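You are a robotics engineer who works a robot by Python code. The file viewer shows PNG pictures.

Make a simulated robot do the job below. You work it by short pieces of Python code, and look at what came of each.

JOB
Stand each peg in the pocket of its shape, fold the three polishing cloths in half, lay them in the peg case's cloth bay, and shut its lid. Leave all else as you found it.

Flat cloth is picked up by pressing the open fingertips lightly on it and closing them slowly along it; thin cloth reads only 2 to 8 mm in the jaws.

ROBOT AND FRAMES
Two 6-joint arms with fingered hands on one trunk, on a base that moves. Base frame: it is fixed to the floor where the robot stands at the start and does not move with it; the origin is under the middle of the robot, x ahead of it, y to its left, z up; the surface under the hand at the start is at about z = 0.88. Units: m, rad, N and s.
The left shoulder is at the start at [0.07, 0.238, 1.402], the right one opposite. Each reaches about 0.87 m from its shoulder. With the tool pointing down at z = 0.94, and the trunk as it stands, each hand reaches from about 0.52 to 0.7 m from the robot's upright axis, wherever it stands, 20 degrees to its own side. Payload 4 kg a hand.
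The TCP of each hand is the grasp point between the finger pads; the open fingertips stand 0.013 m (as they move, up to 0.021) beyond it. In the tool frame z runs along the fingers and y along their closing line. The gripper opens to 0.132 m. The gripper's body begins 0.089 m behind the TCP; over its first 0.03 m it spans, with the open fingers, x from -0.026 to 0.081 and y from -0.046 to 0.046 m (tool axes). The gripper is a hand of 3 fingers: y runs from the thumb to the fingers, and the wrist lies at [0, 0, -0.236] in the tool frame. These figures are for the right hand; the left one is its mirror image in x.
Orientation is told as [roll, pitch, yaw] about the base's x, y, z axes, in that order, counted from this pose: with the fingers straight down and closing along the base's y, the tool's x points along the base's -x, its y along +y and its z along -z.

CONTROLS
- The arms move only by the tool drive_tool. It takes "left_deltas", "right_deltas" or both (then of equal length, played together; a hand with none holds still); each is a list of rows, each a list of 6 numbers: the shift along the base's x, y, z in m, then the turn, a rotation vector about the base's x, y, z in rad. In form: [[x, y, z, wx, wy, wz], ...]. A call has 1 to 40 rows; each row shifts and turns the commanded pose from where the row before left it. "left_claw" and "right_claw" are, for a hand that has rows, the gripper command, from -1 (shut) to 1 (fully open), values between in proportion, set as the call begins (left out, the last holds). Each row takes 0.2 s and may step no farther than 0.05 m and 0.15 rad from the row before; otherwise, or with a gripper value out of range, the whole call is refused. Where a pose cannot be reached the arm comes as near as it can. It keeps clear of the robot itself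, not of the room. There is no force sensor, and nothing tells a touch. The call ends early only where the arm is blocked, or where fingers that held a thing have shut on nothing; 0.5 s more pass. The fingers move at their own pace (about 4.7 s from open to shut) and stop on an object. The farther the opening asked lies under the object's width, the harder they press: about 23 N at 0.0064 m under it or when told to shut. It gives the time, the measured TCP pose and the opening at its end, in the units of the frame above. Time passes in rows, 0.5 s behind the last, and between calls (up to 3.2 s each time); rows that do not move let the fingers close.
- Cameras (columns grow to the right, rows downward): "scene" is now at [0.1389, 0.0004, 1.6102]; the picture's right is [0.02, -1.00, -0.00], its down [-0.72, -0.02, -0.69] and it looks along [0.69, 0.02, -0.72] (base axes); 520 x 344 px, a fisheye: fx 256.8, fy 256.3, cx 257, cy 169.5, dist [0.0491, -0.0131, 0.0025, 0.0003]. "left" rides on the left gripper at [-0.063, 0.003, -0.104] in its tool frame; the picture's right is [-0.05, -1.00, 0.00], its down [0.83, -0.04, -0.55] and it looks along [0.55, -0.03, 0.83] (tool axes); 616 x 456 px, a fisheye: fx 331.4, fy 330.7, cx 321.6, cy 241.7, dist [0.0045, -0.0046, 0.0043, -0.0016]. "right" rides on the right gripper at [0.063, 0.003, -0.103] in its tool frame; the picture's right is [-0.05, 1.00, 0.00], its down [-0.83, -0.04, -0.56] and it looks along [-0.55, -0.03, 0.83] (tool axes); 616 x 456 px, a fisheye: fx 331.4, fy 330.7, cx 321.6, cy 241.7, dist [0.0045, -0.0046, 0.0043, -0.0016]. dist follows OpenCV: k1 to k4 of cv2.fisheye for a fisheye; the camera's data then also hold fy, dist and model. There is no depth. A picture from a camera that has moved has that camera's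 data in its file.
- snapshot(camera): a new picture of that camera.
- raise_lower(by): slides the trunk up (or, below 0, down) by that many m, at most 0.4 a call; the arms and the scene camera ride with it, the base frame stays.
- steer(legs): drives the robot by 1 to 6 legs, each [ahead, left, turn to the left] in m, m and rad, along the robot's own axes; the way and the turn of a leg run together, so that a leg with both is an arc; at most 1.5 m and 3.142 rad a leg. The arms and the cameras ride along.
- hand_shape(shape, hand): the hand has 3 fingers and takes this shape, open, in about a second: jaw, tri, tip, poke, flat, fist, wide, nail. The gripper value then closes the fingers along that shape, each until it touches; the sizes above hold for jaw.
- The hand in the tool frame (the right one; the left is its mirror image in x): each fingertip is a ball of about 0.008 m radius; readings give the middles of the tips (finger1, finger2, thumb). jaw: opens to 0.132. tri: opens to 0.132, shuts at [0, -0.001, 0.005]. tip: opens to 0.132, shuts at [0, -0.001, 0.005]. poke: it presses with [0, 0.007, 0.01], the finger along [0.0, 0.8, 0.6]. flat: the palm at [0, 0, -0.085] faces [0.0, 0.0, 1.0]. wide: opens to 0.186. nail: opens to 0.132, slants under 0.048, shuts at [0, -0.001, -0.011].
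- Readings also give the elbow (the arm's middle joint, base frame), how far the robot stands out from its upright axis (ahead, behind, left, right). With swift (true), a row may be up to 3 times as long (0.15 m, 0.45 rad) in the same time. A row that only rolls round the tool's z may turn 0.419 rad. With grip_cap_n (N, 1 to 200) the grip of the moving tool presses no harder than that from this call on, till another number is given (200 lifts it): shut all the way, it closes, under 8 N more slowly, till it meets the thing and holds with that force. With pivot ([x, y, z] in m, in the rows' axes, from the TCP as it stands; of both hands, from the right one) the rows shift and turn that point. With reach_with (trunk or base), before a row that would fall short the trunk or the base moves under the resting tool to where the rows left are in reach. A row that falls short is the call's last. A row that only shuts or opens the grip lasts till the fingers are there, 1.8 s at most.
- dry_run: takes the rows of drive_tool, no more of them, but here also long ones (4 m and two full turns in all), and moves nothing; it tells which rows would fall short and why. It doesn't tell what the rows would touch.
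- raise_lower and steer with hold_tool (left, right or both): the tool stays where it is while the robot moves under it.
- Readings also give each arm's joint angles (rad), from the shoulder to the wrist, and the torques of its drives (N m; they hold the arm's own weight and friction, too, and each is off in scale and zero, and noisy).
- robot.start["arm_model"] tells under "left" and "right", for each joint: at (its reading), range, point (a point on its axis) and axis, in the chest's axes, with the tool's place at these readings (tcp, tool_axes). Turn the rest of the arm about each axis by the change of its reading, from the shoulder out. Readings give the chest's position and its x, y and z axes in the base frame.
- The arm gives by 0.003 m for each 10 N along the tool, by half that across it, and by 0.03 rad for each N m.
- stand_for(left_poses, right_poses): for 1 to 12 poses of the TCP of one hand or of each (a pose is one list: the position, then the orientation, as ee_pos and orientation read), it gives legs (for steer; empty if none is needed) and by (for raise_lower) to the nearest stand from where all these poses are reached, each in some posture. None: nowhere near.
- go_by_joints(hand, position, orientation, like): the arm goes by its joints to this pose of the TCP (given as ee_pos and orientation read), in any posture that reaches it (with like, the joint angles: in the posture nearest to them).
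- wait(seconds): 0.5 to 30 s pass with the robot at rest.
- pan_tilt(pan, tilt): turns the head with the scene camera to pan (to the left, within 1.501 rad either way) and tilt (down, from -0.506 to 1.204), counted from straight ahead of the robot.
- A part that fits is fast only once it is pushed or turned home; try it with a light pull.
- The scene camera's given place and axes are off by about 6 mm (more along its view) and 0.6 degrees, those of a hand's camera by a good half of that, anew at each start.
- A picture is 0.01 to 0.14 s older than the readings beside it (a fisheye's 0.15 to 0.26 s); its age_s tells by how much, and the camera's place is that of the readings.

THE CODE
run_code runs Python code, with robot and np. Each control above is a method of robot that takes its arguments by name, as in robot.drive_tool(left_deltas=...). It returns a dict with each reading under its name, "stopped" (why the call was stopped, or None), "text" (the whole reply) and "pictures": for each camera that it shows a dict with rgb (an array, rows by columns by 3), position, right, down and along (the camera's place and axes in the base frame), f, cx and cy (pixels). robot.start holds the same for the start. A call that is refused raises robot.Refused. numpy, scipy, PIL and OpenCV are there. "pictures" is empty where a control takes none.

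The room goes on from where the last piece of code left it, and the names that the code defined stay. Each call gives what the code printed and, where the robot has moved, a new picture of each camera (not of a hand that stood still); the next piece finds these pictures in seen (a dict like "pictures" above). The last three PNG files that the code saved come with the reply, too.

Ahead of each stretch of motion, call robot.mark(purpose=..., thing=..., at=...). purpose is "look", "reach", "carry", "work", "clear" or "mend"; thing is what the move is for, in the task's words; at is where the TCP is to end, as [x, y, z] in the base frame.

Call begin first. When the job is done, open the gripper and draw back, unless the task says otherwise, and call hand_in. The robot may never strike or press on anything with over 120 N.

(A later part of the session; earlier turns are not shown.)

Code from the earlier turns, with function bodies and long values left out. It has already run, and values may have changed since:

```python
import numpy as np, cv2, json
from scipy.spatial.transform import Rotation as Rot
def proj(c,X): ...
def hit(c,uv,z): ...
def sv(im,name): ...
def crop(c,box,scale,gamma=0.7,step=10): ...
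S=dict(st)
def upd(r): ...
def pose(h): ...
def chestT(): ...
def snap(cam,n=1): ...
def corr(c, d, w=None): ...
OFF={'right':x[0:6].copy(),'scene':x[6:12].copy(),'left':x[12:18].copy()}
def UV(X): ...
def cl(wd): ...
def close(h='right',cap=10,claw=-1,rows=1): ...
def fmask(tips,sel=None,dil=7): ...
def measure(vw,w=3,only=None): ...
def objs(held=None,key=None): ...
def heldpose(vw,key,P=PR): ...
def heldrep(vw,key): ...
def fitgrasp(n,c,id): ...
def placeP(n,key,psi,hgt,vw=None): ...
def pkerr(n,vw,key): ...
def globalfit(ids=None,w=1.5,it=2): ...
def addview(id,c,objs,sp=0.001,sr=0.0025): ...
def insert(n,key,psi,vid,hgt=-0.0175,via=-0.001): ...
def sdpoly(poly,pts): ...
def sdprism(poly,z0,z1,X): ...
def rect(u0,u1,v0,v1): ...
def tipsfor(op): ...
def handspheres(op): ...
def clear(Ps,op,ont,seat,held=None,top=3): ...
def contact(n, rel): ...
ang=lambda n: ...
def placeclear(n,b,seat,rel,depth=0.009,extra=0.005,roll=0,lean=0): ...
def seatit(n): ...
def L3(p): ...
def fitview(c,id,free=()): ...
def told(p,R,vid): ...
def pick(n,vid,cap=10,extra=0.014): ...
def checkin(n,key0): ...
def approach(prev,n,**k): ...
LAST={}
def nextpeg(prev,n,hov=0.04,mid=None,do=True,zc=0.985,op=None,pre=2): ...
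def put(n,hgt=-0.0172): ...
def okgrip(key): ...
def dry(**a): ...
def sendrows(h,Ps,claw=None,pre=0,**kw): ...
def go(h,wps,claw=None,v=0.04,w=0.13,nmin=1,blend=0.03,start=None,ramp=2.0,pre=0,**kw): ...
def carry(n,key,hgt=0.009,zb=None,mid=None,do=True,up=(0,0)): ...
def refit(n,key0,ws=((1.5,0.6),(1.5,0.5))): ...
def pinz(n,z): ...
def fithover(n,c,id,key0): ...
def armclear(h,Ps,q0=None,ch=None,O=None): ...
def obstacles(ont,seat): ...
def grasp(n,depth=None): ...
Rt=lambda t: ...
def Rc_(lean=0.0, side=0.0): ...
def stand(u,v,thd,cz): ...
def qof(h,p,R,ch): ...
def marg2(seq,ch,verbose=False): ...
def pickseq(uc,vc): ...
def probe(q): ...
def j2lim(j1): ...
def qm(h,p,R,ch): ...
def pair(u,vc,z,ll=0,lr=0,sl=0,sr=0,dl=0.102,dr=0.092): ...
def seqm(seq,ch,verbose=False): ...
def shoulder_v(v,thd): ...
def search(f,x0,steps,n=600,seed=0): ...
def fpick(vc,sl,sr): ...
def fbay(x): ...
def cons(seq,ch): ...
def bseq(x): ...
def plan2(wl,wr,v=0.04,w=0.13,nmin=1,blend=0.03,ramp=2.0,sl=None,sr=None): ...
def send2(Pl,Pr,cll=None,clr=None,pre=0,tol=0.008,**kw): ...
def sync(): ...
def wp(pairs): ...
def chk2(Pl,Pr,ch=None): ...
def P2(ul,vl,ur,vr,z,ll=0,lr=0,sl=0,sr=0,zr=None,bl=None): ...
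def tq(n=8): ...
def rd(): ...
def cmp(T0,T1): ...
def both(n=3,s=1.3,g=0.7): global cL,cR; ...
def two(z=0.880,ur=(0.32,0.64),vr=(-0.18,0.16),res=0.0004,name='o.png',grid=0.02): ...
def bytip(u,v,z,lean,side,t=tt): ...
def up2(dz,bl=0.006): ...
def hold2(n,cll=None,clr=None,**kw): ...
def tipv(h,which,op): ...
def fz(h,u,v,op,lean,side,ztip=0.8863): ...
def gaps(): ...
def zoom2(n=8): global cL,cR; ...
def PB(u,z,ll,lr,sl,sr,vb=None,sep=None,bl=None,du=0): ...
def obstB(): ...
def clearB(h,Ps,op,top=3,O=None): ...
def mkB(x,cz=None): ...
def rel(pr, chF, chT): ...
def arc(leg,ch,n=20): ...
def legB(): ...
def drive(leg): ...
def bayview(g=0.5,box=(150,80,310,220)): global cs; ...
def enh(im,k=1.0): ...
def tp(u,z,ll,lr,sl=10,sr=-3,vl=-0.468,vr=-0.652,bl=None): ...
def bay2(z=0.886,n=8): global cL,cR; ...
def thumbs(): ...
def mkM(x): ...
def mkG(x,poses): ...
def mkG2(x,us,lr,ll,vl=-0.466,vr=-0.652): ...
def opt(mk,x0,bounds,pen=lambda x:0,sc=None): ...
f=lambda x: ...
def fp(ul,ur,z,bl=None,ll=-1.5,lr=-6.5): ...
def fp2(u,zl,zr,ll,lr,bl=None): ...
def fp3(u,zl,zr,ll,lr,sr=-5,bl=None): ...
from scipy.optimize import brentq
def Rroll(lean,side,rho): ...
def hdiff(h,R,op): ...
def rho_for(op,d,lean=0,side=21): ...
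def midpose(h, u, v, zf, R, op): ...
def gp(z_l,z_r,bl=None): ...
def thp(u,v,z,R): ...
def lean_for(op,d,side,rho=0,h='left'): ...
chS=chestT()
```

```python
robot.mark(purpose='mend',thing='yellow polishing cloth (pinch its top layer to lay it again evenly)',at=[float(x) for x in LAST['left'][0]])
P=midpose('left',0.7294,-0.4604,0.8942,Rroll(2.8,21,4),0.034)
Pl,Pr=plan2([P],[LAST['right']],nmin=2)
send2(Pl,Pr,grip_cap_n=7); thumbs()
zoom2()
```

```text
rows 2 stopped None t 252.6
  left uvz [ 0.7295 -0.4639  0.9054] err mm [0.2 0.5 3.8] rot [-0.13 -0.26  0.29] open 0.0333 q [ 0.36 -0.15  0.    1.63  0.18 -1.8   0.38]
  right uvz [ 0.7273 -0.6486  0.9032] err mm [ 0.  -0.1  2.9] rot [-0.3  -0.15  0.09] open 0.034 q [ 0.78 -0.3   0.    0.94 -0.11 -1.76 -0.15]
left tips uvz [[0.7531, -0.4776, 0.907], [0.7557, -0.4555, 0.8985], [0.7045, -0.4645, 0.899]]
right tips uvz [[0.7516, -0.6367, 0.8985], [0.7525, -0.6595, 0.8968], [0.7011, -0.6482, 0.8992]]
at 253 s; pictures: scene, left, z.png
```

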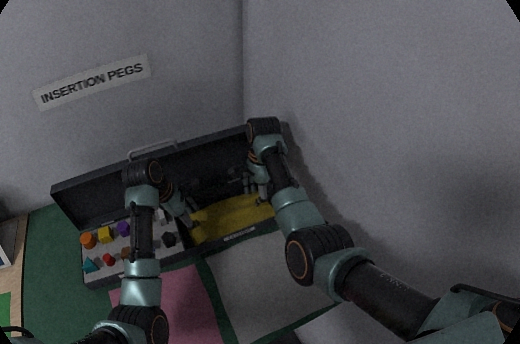

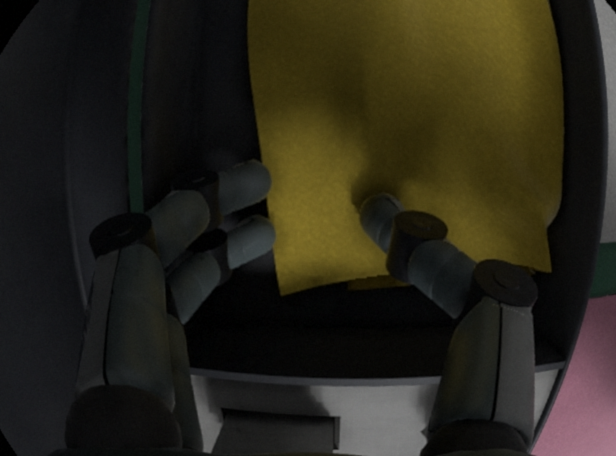

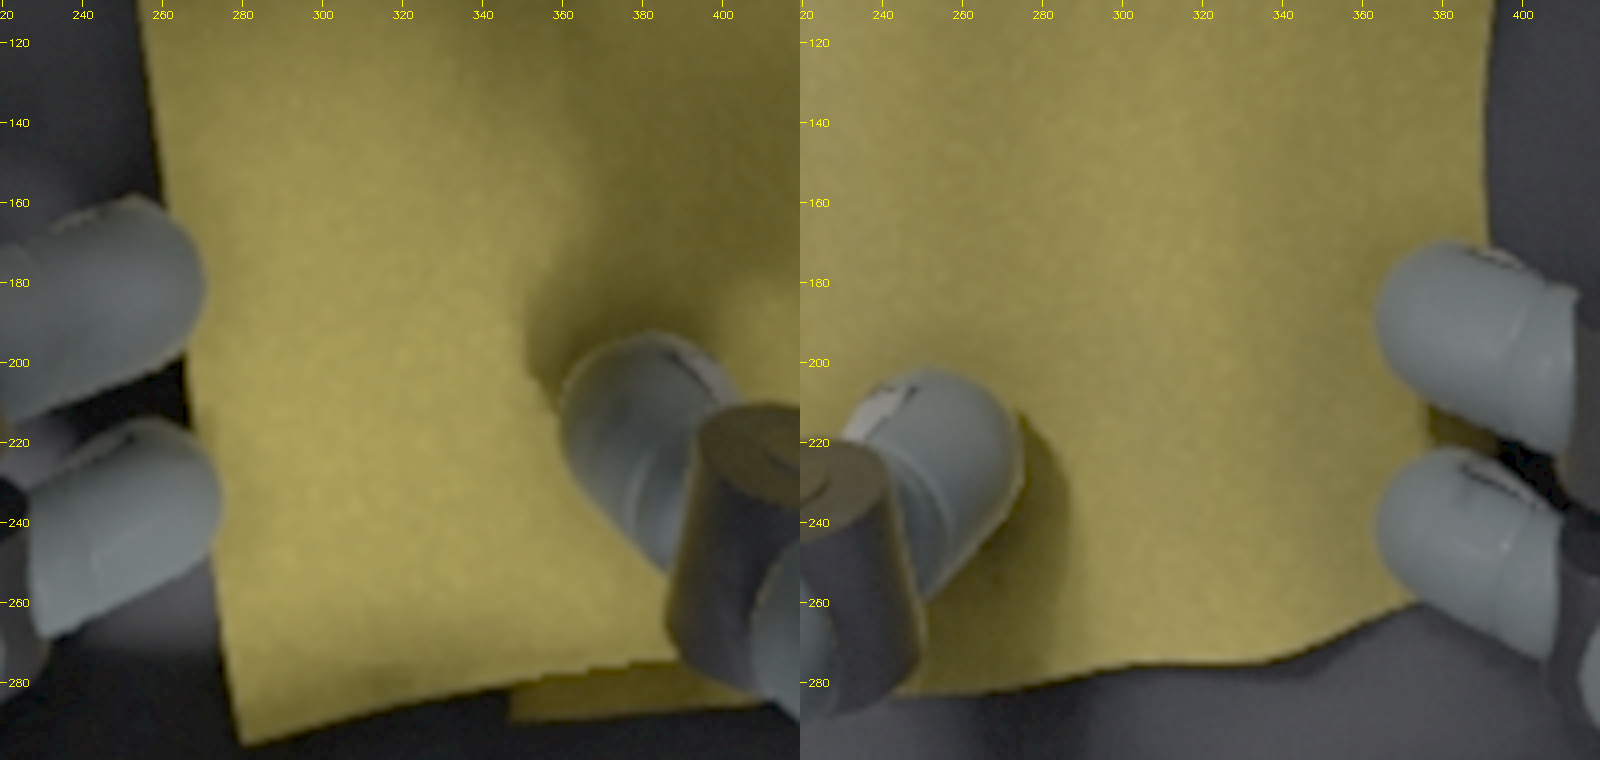

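```python
P=midpose('left',0.7294,-0.4604,0.8942,Rroll(4.3,21,4),0.022)
Pl,Pr=plan2([P],[LAST['right']],nmin=5,ramp=0.5)
send2(Pl,Pr,cl(0.022),cl(0.022),grip_cap_n=7); thumbs(); gaps()
zoom2()
```

```text
rows 5 stopped None t 254.0
  left uvz [ 0.7309 -0.4639  0.9046] err mm [1.8 0.4 3. ] rot [ 0.18 -0.33 -0.03] open 0.0185 q [ 0.34 -0.16  0.    1.65  0.16 -1.78  0.37]
  right uvz [ 0.7276 -0.6483  0.9021] err mm [0.3 0.2 1.8] rot [-0.23  0.04  0.11] open 0.0178 q [ 0.78 -0.3   0.    0.94 -0.11 -1.76 -0.15]
left tips uvz [[0.744, -0.4778, 0.9066], [0.7474, -0.4551, 0.8981], [0.7169, -0.4637, 0.9008]]
right tips uvz [[0.7424, -0.6356, 0.898], [0.7433, -0.6593, 0.8969], [0.7124, -0.6484, 0.8993]]
left gaps mm [15.1 15.8] open 0.0185
right gaps mm [16.7 16.9] open 0.0178
at 254 s; pictures: scene, right, left, z.png
```

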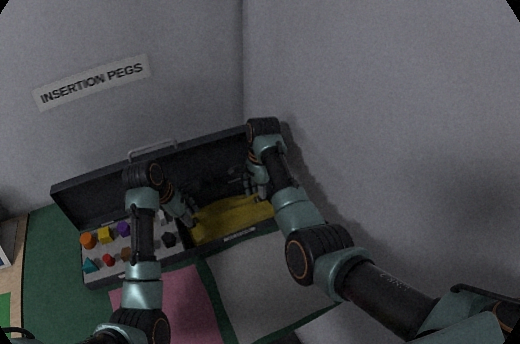

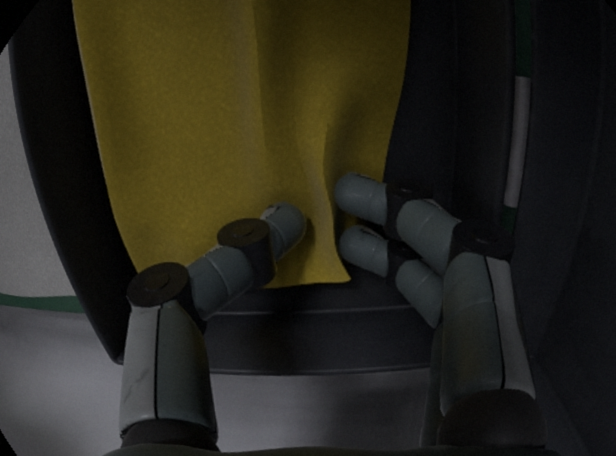

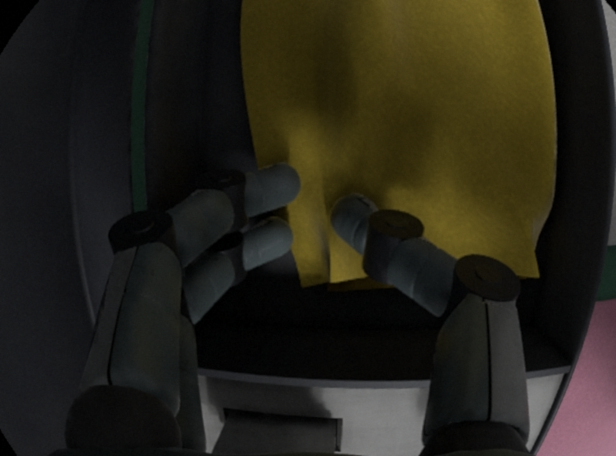

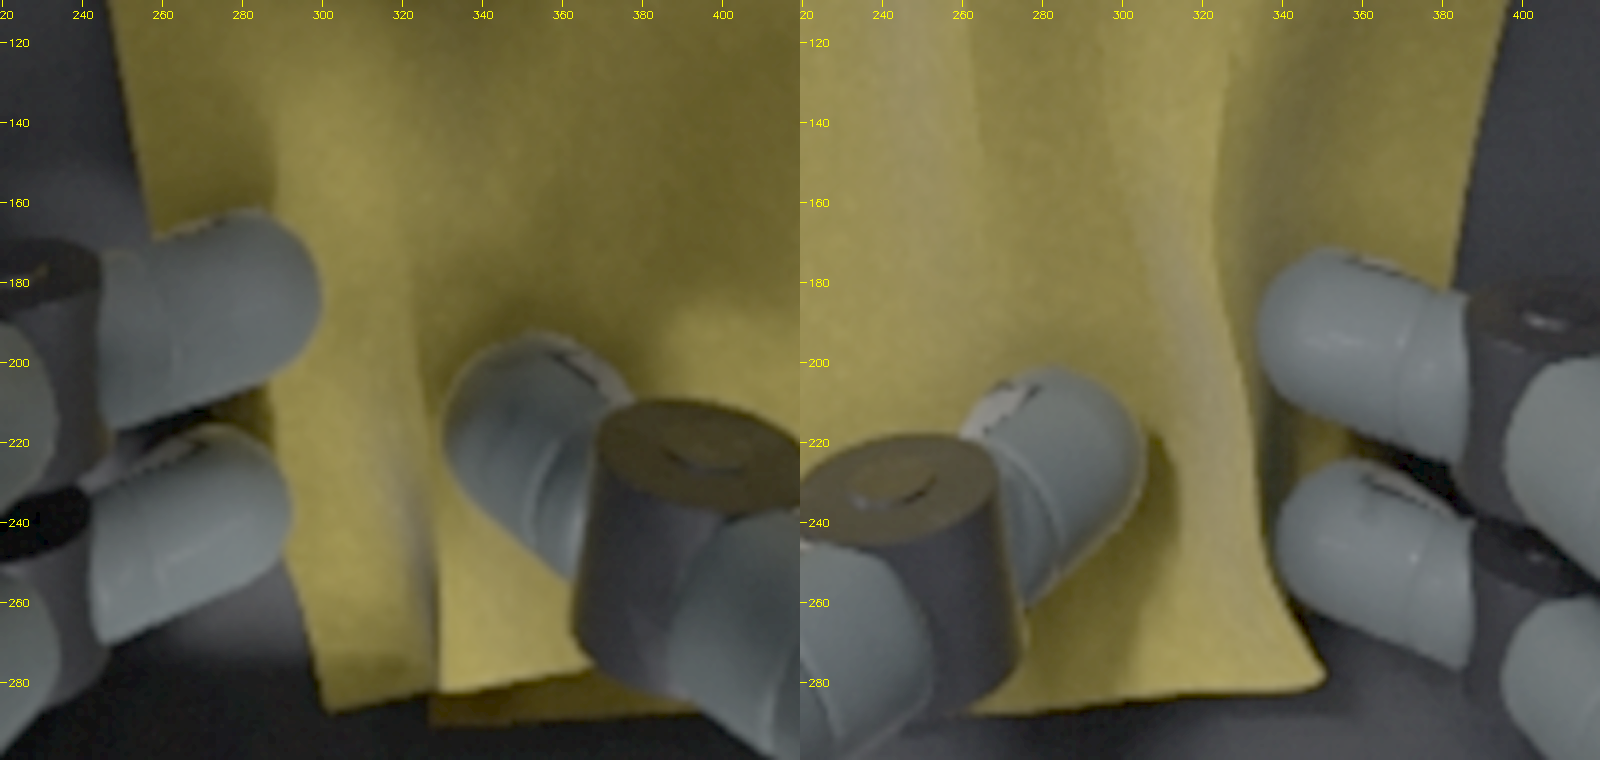

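```python
P=midpose('left',0.7304,-0.4604,0.8952,Rroll(6.0,21,4),0.010)
Q=(LAST['right'][0]+[0,0,0.0002],LAST['right'][1])
Pl,Pr=plan2([P],[Q],nmin=7,ramp=0.5)
send2(Pl,Pr,-1,-1,grip_cap_n=6); thumbs(); gaps()
zoom2()
```

```text
rows 7 stopped None t 255.9
  left uvz [ 0.7308 -0.4641  0.9048] err mm [0.8 0.2 2.1] rot [-0.25 -0.14  0.09] open 0.0076 q [ 0.32 -0.17  0.    1.68  0.14 -1.76  0.37]
  right uvz [ 0.7276 -0.6483  0.9017] err mm [0.3 0.2 1.2] rot [-0.25  0.15  0.12] open 0.0086 q [ 0.78 -0.3   0.    0.94 -0.11 -1.76 -0.15]
left tips uvz [[0.7384, -0.4769, 0.9071], [0.7403, -0.4541, 0.8976], [0.7228, -0.465, 0.902]]
right tips uvz [[0.7362, -0.6367, 0.8988], [0.7374, -0.6604, 0.898], [0.7188, -0.6479, 0.8998]]
left gaps mm [4.2 5.1] open 0.0076
right gaps mm [4.8 6.5] open 0.0086
at 256 s; pictures: scene, right, left, z.png
```

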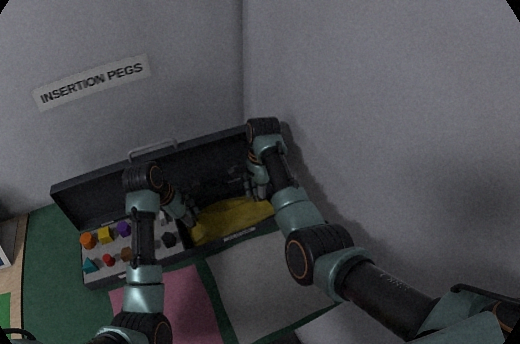

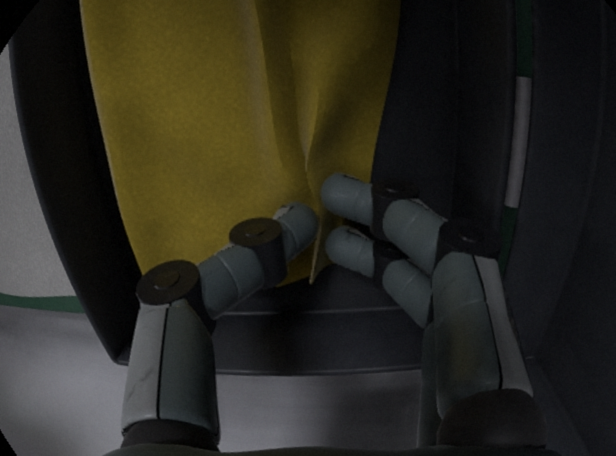

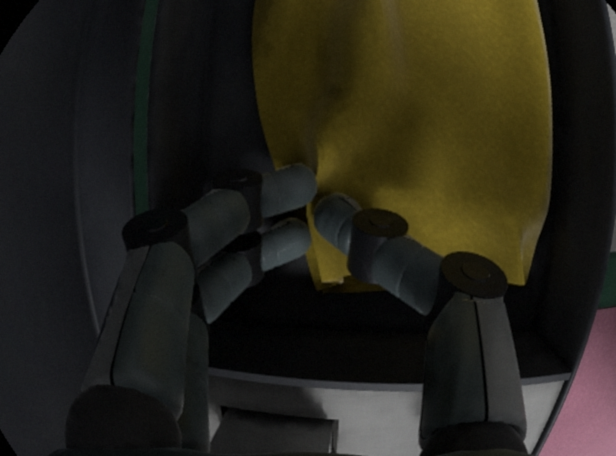

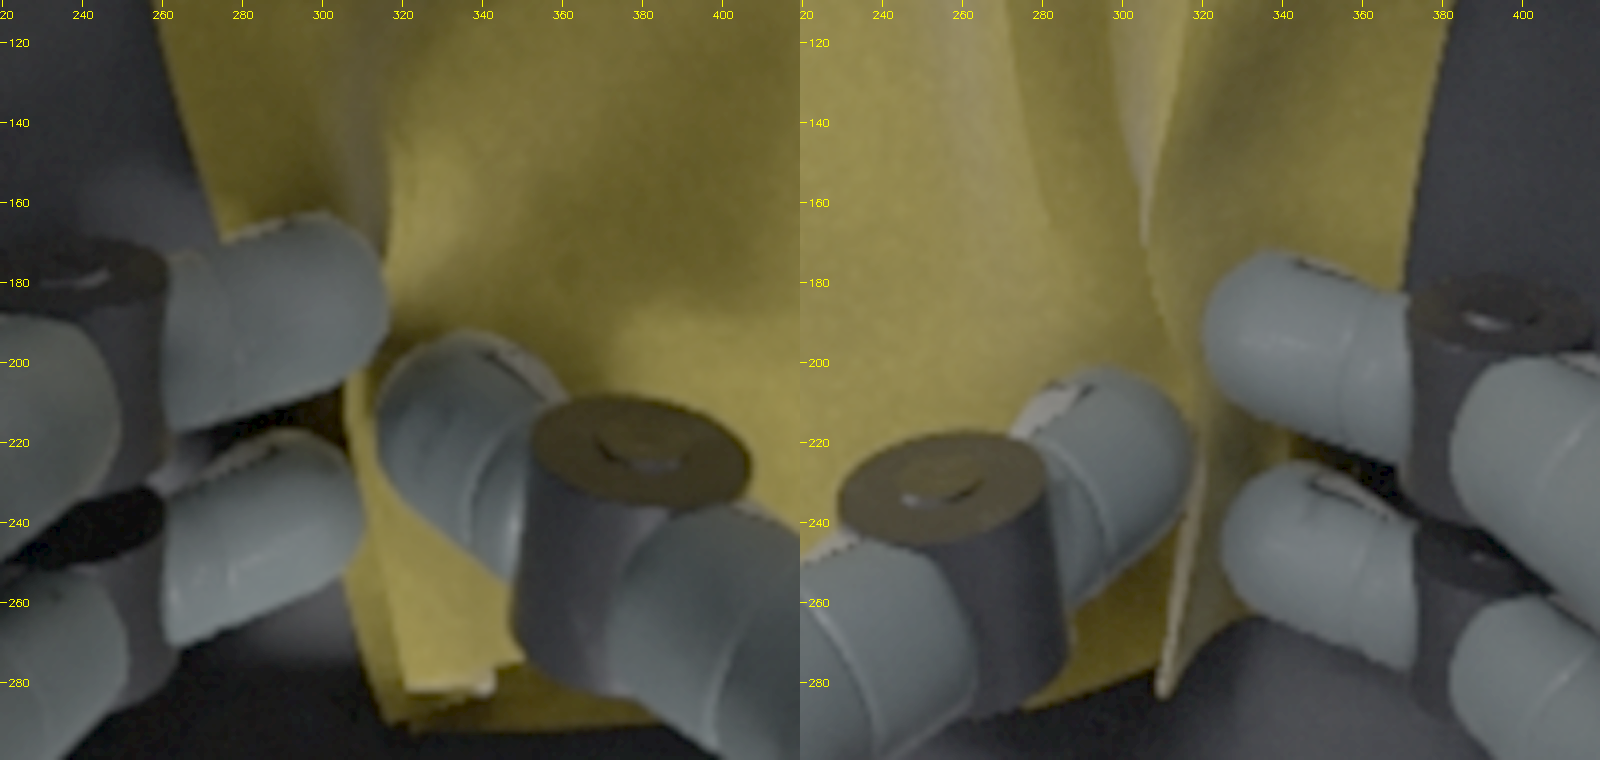

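```python
cL=snap('left',12); a=crop(cL,(270,150,390,300),8,0.5,10); sv(a,'z.png'); gaps(); print(S['t'])
for h in('left',):
    p,R=pose(h)
    for t in S[h+'_fingertips']:
        X=p+R@np.array(t); print(np.round(proj(corr(cL,OFF['left']),X),1),np.round(proj(corr(cL,OFF['left']),X-[0,0,0.008]),1))
```

```text
left gaps mm [4.2 5.1] open 0.0076
right gaps mm [4.8 6.5] open 0.0086
255.9
[299.  195.7] [302.6 194. ]
[297.9 251.3] [301.2 246.7]
[342.6 227.8] [343.5 224.3]
at 256 s; pictures: z.png
```

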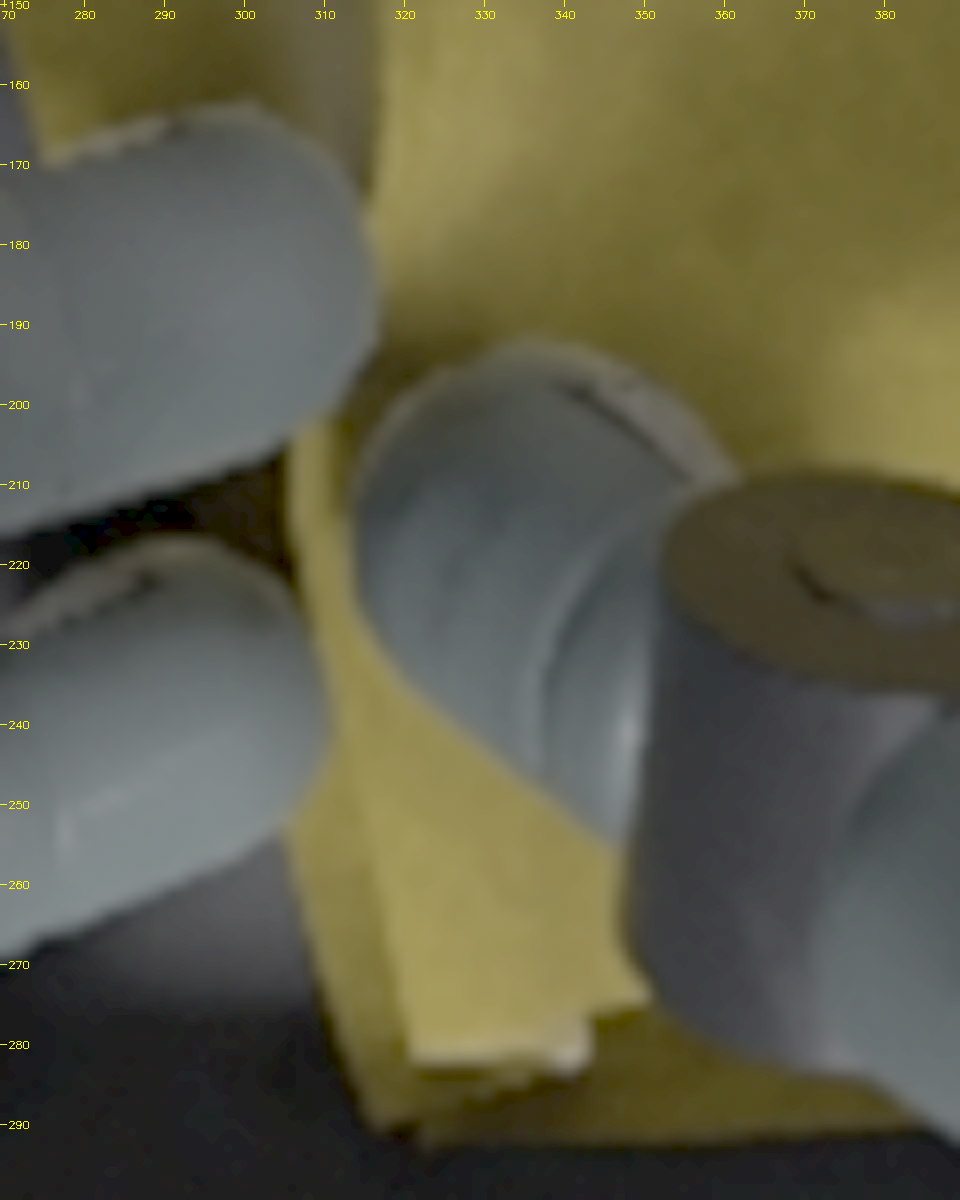

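```python
Pl,Pr=plan2(*wp([up2(0.0004)]),nmin=4,ramp=0.5)
send2(Pl,Pr,-1,-1,grip_cap_n=10); thumbs(); gaps()
zoom2()
```

```text
rows 4 stopped None t 256.8
  left uvz [ 0.7307 -0.4641  0.9049] err mm [0.7 0.3 1.8] rot [-0.25 -0.14  0.09] open 0.0043 q [ 0.32 -0.17  0.    1.68  0.14 -1.76  0.37]
  right uvz [ 0.7277 -0.6484  0.9019] err mm [0.4 0.2 1. ] rot [-0.25  0.15  0.12] open 0.0059 q [ 0.78 -0.3   0.    0.94 -0.11 -1.76 -0.15]
left tips uvz [[0.7332, -0.4767, 0.9076], [0.74, -0.4541, 0.8981], [0.7257, -0.4649, 0.9036]]
right tips uvz [[0.7363, -0.6367, 0.899], [0.736, -0.6595, 0.8968], [0.72, -0.6485, 0.8998]]
left gaps mm [-1.4  2.8] open 0.0043
right gaps mm [4.2 3.7] open 0.0059
at 257 s; pictures: scene, left, z.png
```

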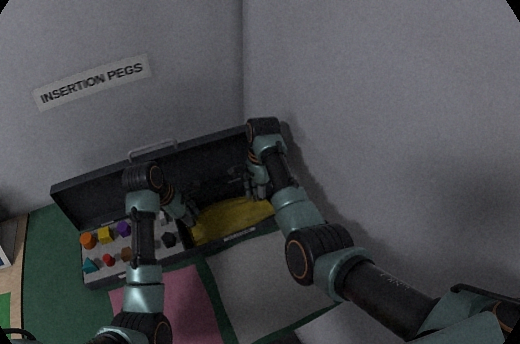

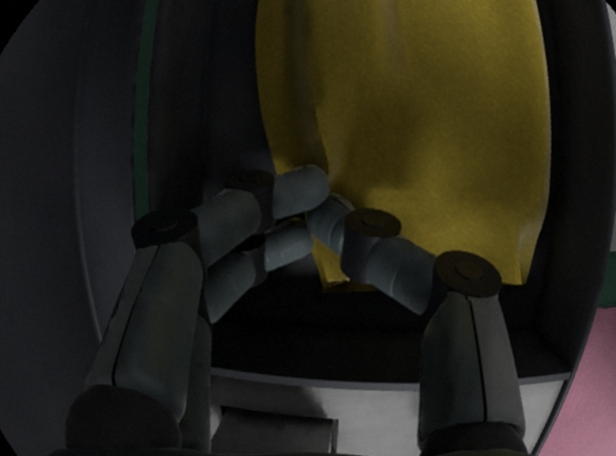

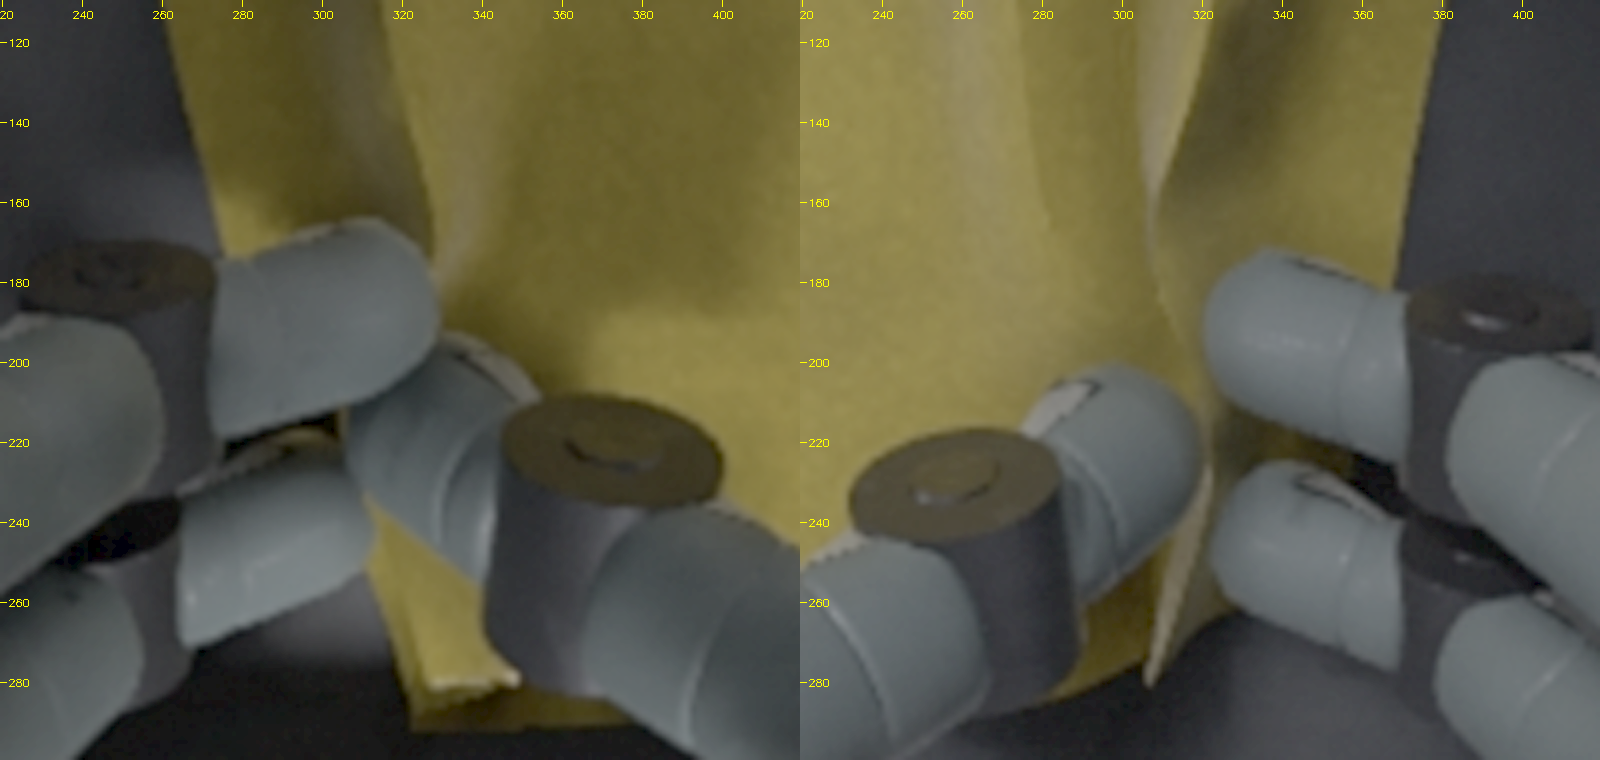

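```python
r=upd(robot.raise_lower(by=0.016)); print(r['stopped'],S['t'],S['chest position']); sync(); thumbs(); gaps()
both(4,1.3,0.55); zoom2()
```

```text
None 257.7 [0.2487, -0.3453, 1.3262]
left tips uvz [[0.735, -0.4776, 0.92], [0.7385, -0.4539, 0.9117], [0.7236, -0.4643, 0.9163]]
right tips uvz [[0.7336, -0.6364, 0.9144], [0.735, -0.6602, 0.9124], [0.7202, -0.6489, 0.9145]]
left gaps mm [1.9 2.8] open 0.003
right gaps mm [2.3 2.7] open 0.0053
at 258 s; pictures: scene, right, left, h.png, z.png
```

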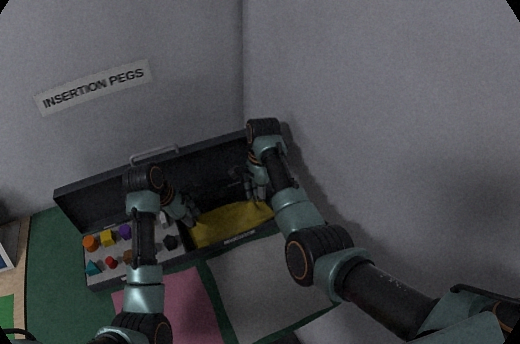

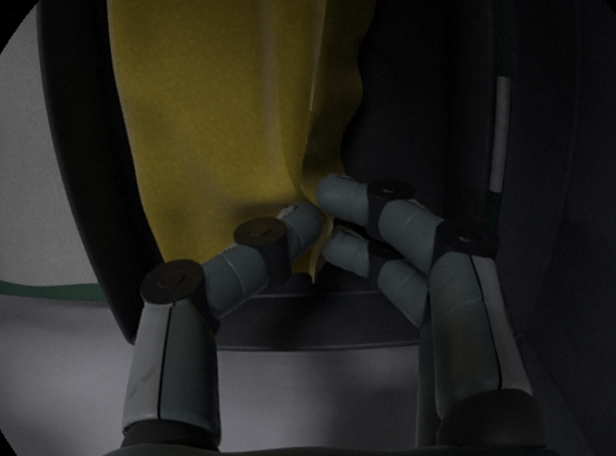

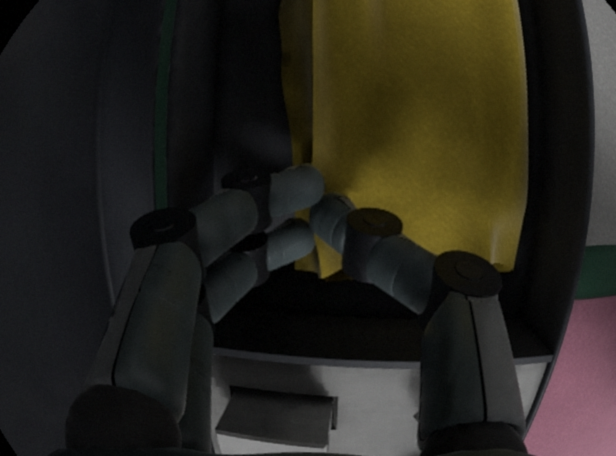

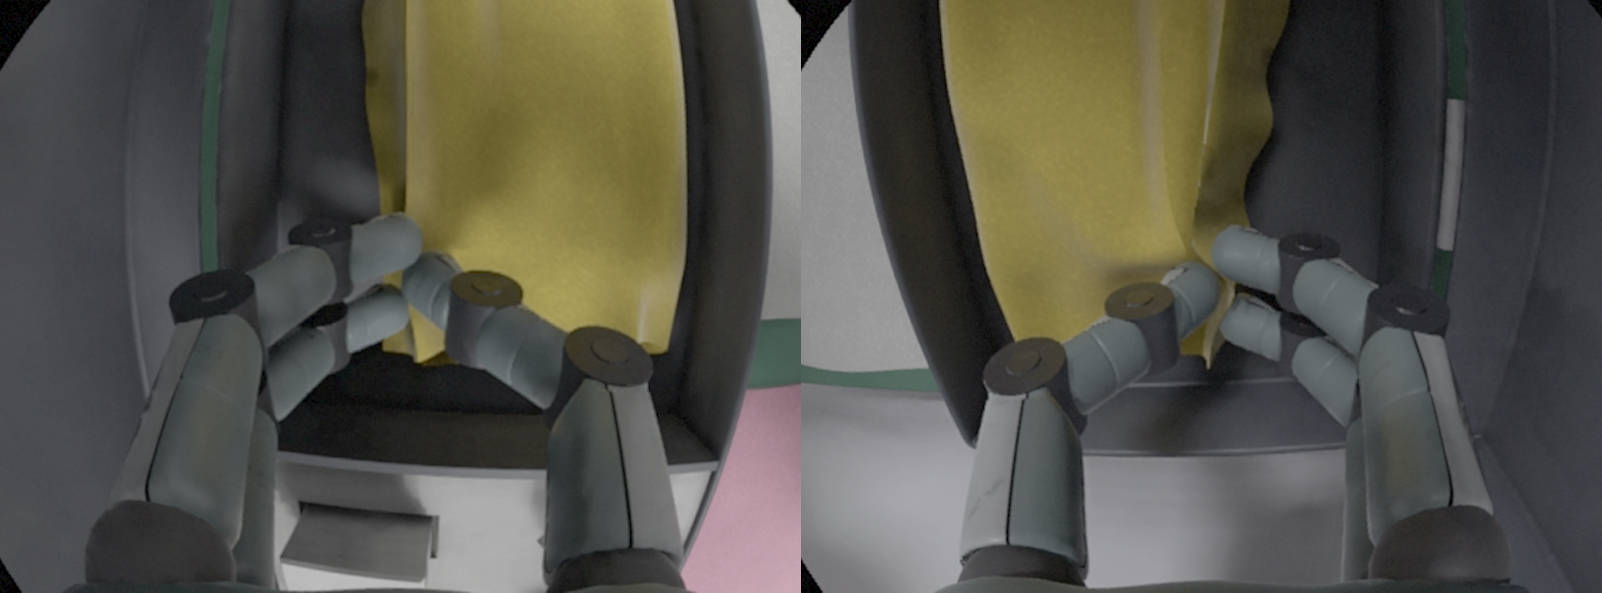

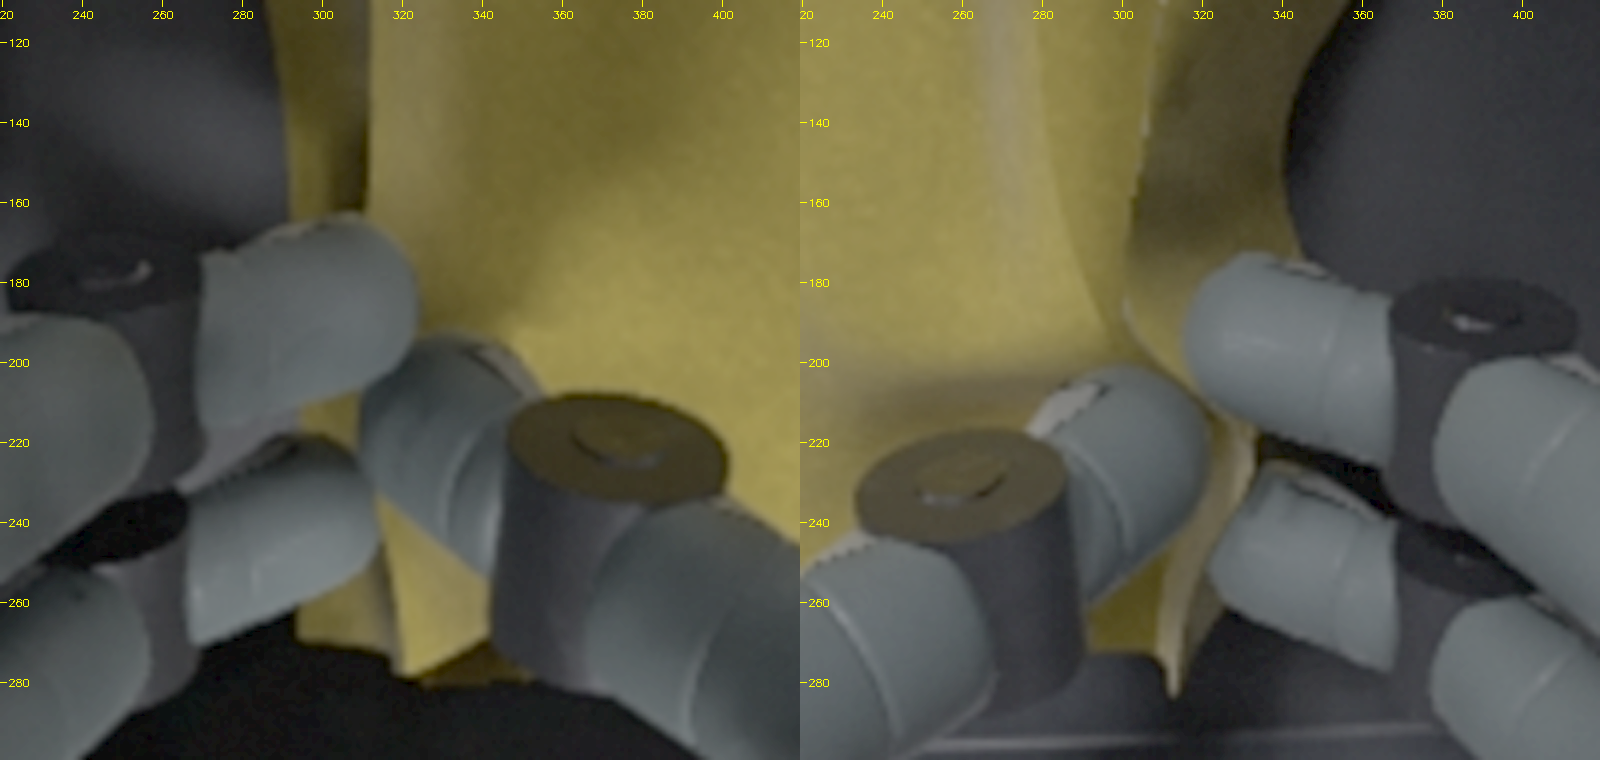

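```python
cs=snap('scene',24); sv(crop(cs,(170,175,290,260),9,0.55,10),'s.png')
cL=snap('left',12); a=crop(cL,(270,150,390,300),7,0.5,10); sv(a,'z.png')
g=[]
for i in range(6):
    snap('left',1); t=np.array(S['left_fingertips']); g.append(np.r_[(np.linalg.norm(t[:2]-t[2],axis=1)-0.016)*1000,S['left_opening']*1000])
print(np.round(g,1))
```

```text
[[1.9 2.8 3. ]
 [1.9 2.8 3. ]
 [1.9 2.8 3. ]
 [1.9 2.8 3. ]
 [1.9 2.8 3. ]
 [1.9 2.8 3. ]]
at 258 s; pictures: s.png, z.png
```

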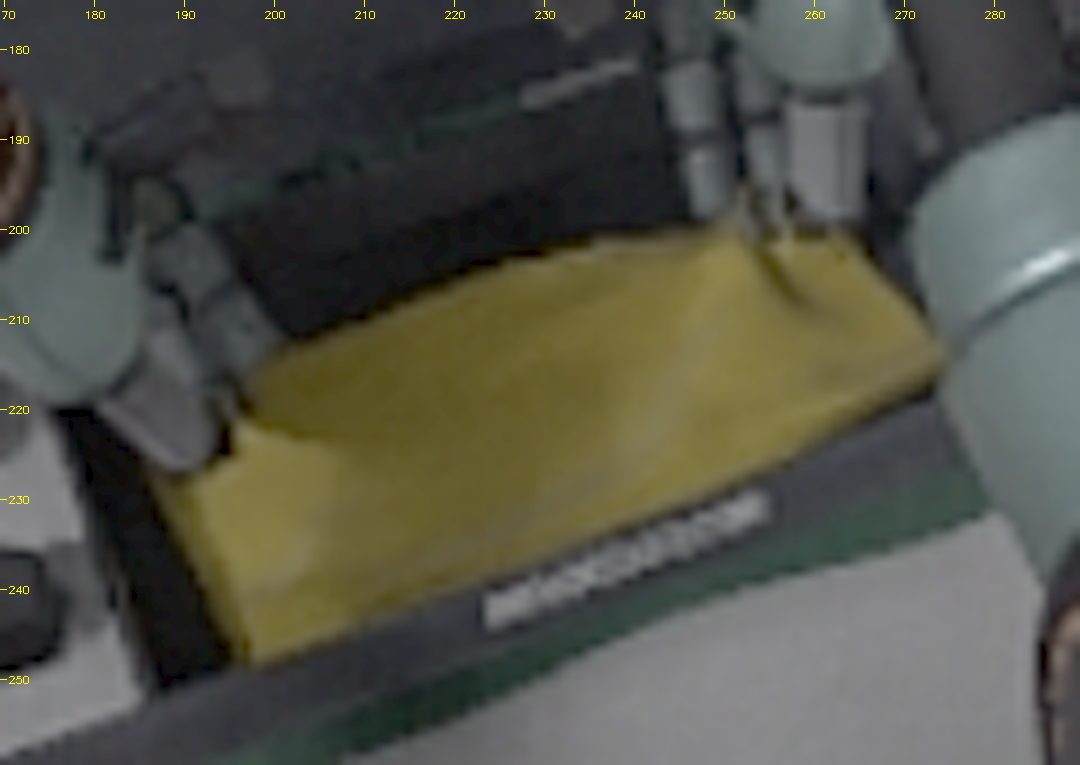

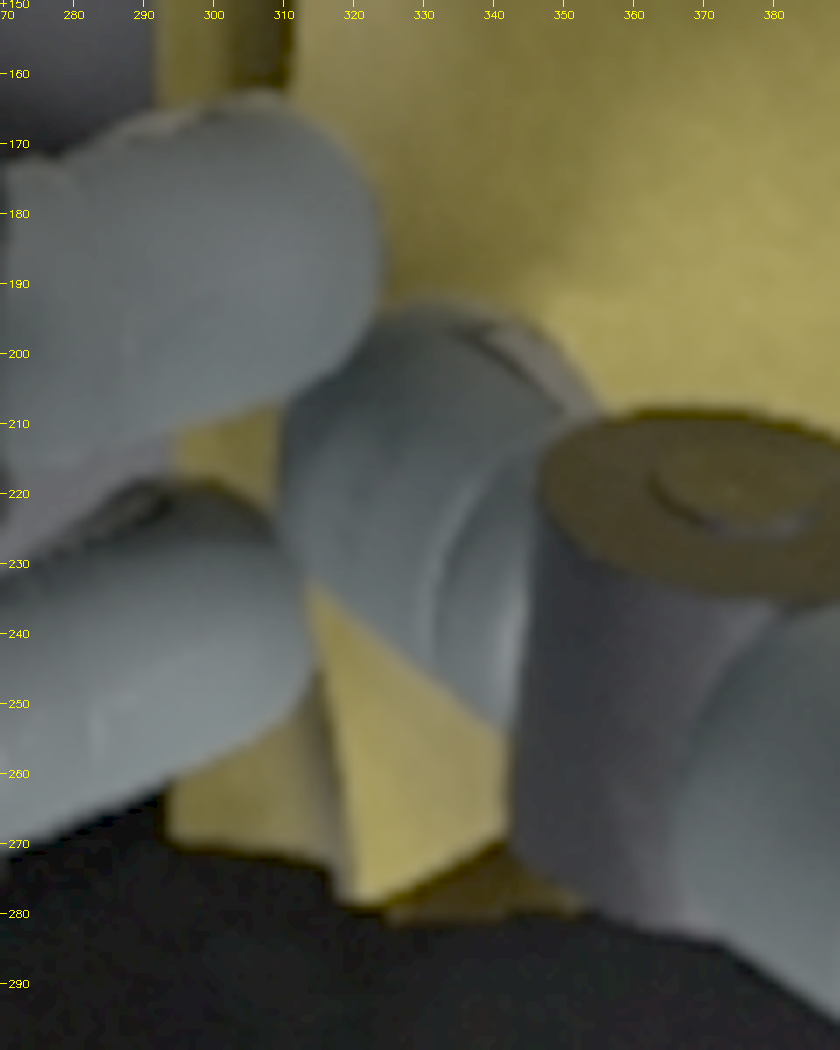

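```python
c=corr(cL,OFF['left'])
for uv in((293.5,270),(325,281),(317,273),(342,269)):
    print(uv,[np.round(UV(hit(c,np.array(uv,float),z)),4).tolist() for z in(0.887,0.890)])
for z in(0.89,0.895,0.90,0.905,0.91):
    print(z,np.round(UV(hit(c,np.array((321,279.)),z)),4),np.round(UV(hit(c,np.array((312,160.)),z)),4),np.round(UV(hit(c,np.array((313,20.)),z)),4))
print(np.round(UV(c['position']),4))
for h in('left','right'): print(np.round(UV(LAST[h][0]),4))
```

```text
(293.5, 270) [[0.7463, -0.4385, 0.887], [0.7458, -0.4395, 0.89]]
(325, 281) [[0.731, -0.4338, 0.887], [0.7307, -0.4349, 0.89]]
(317, 273) [[0.7349, -0.4377, 0.887], [0.7346, -0.4387, 0.89]]
(342, 269) [[0.723, -0.4403, 0.887], [0.723, -0.4412, 0.89]]
0.89 [ 0.7326 -0.4358  0.89  ] [ 0.7379 -0.4908  0.89  ] [ 0.7391 -0.5582  0.89  ]
0.895 [ 0.7321 -0.4375  0.895 ] [ 0.7372 -0.4906  0.895 ] [ 0.7384 -0.5558  0.895 ]
0.9 [ 0.7317 -0.4393  0.9   ] [ 0.7366 -0.4905  0.9   ] [ 0.7377 -0.5534  0.9   ]
0.905 [ 0.7312 -0.441   0.905 ] [ 0.7359 -0.4904  0.905 ] [ 0.737 -0.551  0.905]
0.91 [ 0.7307 -0.4428  0.91  ] [ 0.7352 -0.4903  0.91  ] [ 0.7363 -0.5486  0.91  ]
[ 0.7185 -0.4871  1.037 ]
[ 0.7303 -0.4643  0.9192]
[ 0.727  -0.6482  0.9163]
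at 258 s; pictures: none, as the robot has not moved
```

```python
ch=chestT()
for dz in(0,0.015,0.035,0.07):
    c2=(ch[0]+[0,0,dz],ch[1]); print('chest',round(c2[0][2],3))
    for side in(21,17,13,9,5):
        row=[]
        for rho in(0,10,20):
            l=lean_for(0.004,0.0,side,rho); P=midpose('left',0.734,-0.4604,0.899,Rroll(l,side,rho),0.004)
            cc=cons([{'left':P,'right':(LAST['right'][0]+[0,0,dz],LAST['right'][1])}],c2)
            row.append('rho %d lean %.1f j2 %.3f'%(rho,l,cc[0]))
        print('  side',side,row)
print(np.round(cons([LAST],ch),3))
```

```text
chest 1.326
  side 21 ['rho 0 lean 16.2 j2 -0.066', 'rho 10 lean 11.2 j2 -0.020', 'rho 20 lean 6.9 j2 0.016']
  side 17 ['rho 0 lean 13.6 j2 -0.083', 'rho 10 lean 9.6 j2 -0.046', 'rho 20 lean 6.1 j2 -0.017']
  side 13 ['rho 0 lean 11.1 j2 -0.098', 'rho 10 lean 8.0 j2 -0.071', 'rho 20 lean 5.4 j2 -0.049']
  side 9 ['rho 0 lean 8.7 j2 -0.111', 'rho 10 lean 6.5 j2 -0.092', 'rho 20 lean 4.7 j2 -0.077']
  side 5 ['rho 0 lean 6.4 j2 -0.120', 'rho 10 lean 5.1 j2 -0.106', 'rho 20 lean 4.0 j2 -0.096']
chest 1.341
  side 21 ['rho 0 lean 16.2 j2 -0.058', 'rho 10 lean 11.2 j2 -0.015', 'rho 20 lean 6.9 j2 0.020']
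  side 17 ['rho 0 lean 13.6 j2 -0.076', 'rho 10 lean 9.6 j2 -0.041', 'rho 20 lean 6.1 j2 -0.013']
  side 13 ['rho 0 lean 11.1 j2 -0.091', 'rho 10 lean 8.0 j2 -0.065', 'rho 20 lean 5.4 j2 -0.043']
  side 9 ['rho 0 lean 8.7 j2 -0.104', 'rho 10 lean 6.5 j2 -0.086', 'rho 20 lean 4.7 j2 -0.071']
  side 5 ['rho 0 lean 6.4 j2 -0.115', 'rho 10 lean 5.1 j2 -0.102', 'rho 20 lean 4.0 j2 -0.092']
chest 1.361
  side 21 ['rho 0 lean 16.2 j2 -0.047', 'rho 10 lean 11.2 j2 -0.008', 'rho 20 lean 6.9 j2 0.025']
  side 17 ['rho 0 lean 13.6 j2 -0.066', 'rho 10 lean 9.6 j2 -0.033', 'rho 20 lean 6.1 j2 -0.006']
  side 13 ['rho 0 lean 11.1 j2 -0.081', 'rho 10 lean 8.0 j2 -0.056', 'rho 20 lean 5.4 j2 -0.036']
  side 9 ['rho 0 lean 8.7 j2 -0.094', 'rho 10 lean 6.5 j2 -0.077', 'rho 20 lean 4.7 j2 -0.063']
  side 5 ['rho 0 lean 6.4 j2 -0.105', 'rho 10 lean 5.1 j2 -0.095', 'rho 20 lean 4.0 j2 -0.086']
chest 1.396
  side 21 ['rho 0 lean 16.2 j2 -0.027', 'rho 10 lean 11.2 j2 0.005', 'rho 20 lean 6.9 j2 0.036']
  side 17 ['rho 0 lean 13.6 j2 -0.048', 'rho 10 lean 9.6 j2 -0.018', 'rho 20 lean 6.1 j2 0.006']
  side 13 ['rho 0 lean 11.1 j2 -0.063', 'rho 10 lean 8.0 j2 -0.040', 'rho 20 lean 5.4 j2 -0.022']
  side 9 ['rho 0 lean 8.7 j2 -0.076', 'rho 10 lean 6.5 j2 -0.060', 'rho 20 lean 4.7 j2 -0.047']
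  side 5 ['rho 0 lean 6.4 j2 -0.086', 'rho 10 lean 5.1 j2 -0.078', 'rho 20 lean 4.0 j2 -0.071']
[0.019 0.126 0.643 0.019 0.13  0.145]
at 258 s; pictures: none, as the robot has not moved
```

```python
R1=Rroll(5.5,21,12)
P=midpose('left',0.7335,-0.4604,0.9115,R1,0.022)
Q=(LAST['right'][0]+[0,0,0.014],LAST['right'][1])
Pl,Pr=plan2([P],[Q],nmin=5); chk2(Pl,Pr)
send2(Pl,Pr,cl(0.024),-1,grip_cap_n=8); thumbs(); gaps()
both(4,1.3,0.55); cs=snap('scene',16); sv(crop(cs,(170,175,290,260),9,0.55,10),'s.png'); zoom2()
```

```text
left rows 5 ok True margin 0.23 j7 0.23..0.37 maxstep 0.04 end [ 0.34 -0.16  0.    1.64  0.15 -1.75  0.23]
   j2 margin 0.019  j6 min -1.76  j4 min 1.64
right rows 5 ok True margin 0.11 j7 -0.15..-0.15 maxstep 0.01 end [ 0.8  -0.29  0.    0.94 -0.1  -1.79 -0.15]
   j2 margin 0.016  j6 min -1.79  j4 min 0.91
rows 5 stopped None t 259.2
  left uvz [ 0.7321 -0.4647  0.9172] err mm [-0.2 -0.4 -0.1] rot [ 0.37  0.19 -0.13] open 0.0241 q [ 0.34 -0.17  0.    1.66  0.14 -1.76  0.23]
  right uvz [ 0.7268 -0.6486  0.9308] err mm [-0.2 -0.4  0.5] rot [-0.11 -0.02 -0.  ] open 0.0036 q [ 0.79 -0.3   0.    0.97 -0.11 -1.8  -0.15]
left tips uvz [[0.7497, -0.4803, 0.9197], [0.7551, -0.4594, 0.9116], [0.712, -0.4627, 0.9096]]
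right tips uvz [[0.7325, -0.6363, 0.9285], [0.7337, -0.66, 0.9256], [0.72, -0.6493, 0.929]]
left gaps mm [26.8 27.3] open 0.0241
right gaps mm [2.  1.7] open 0.0036
at 259 s; pictures: scene, right, left, h.png, s.png, z.png
```

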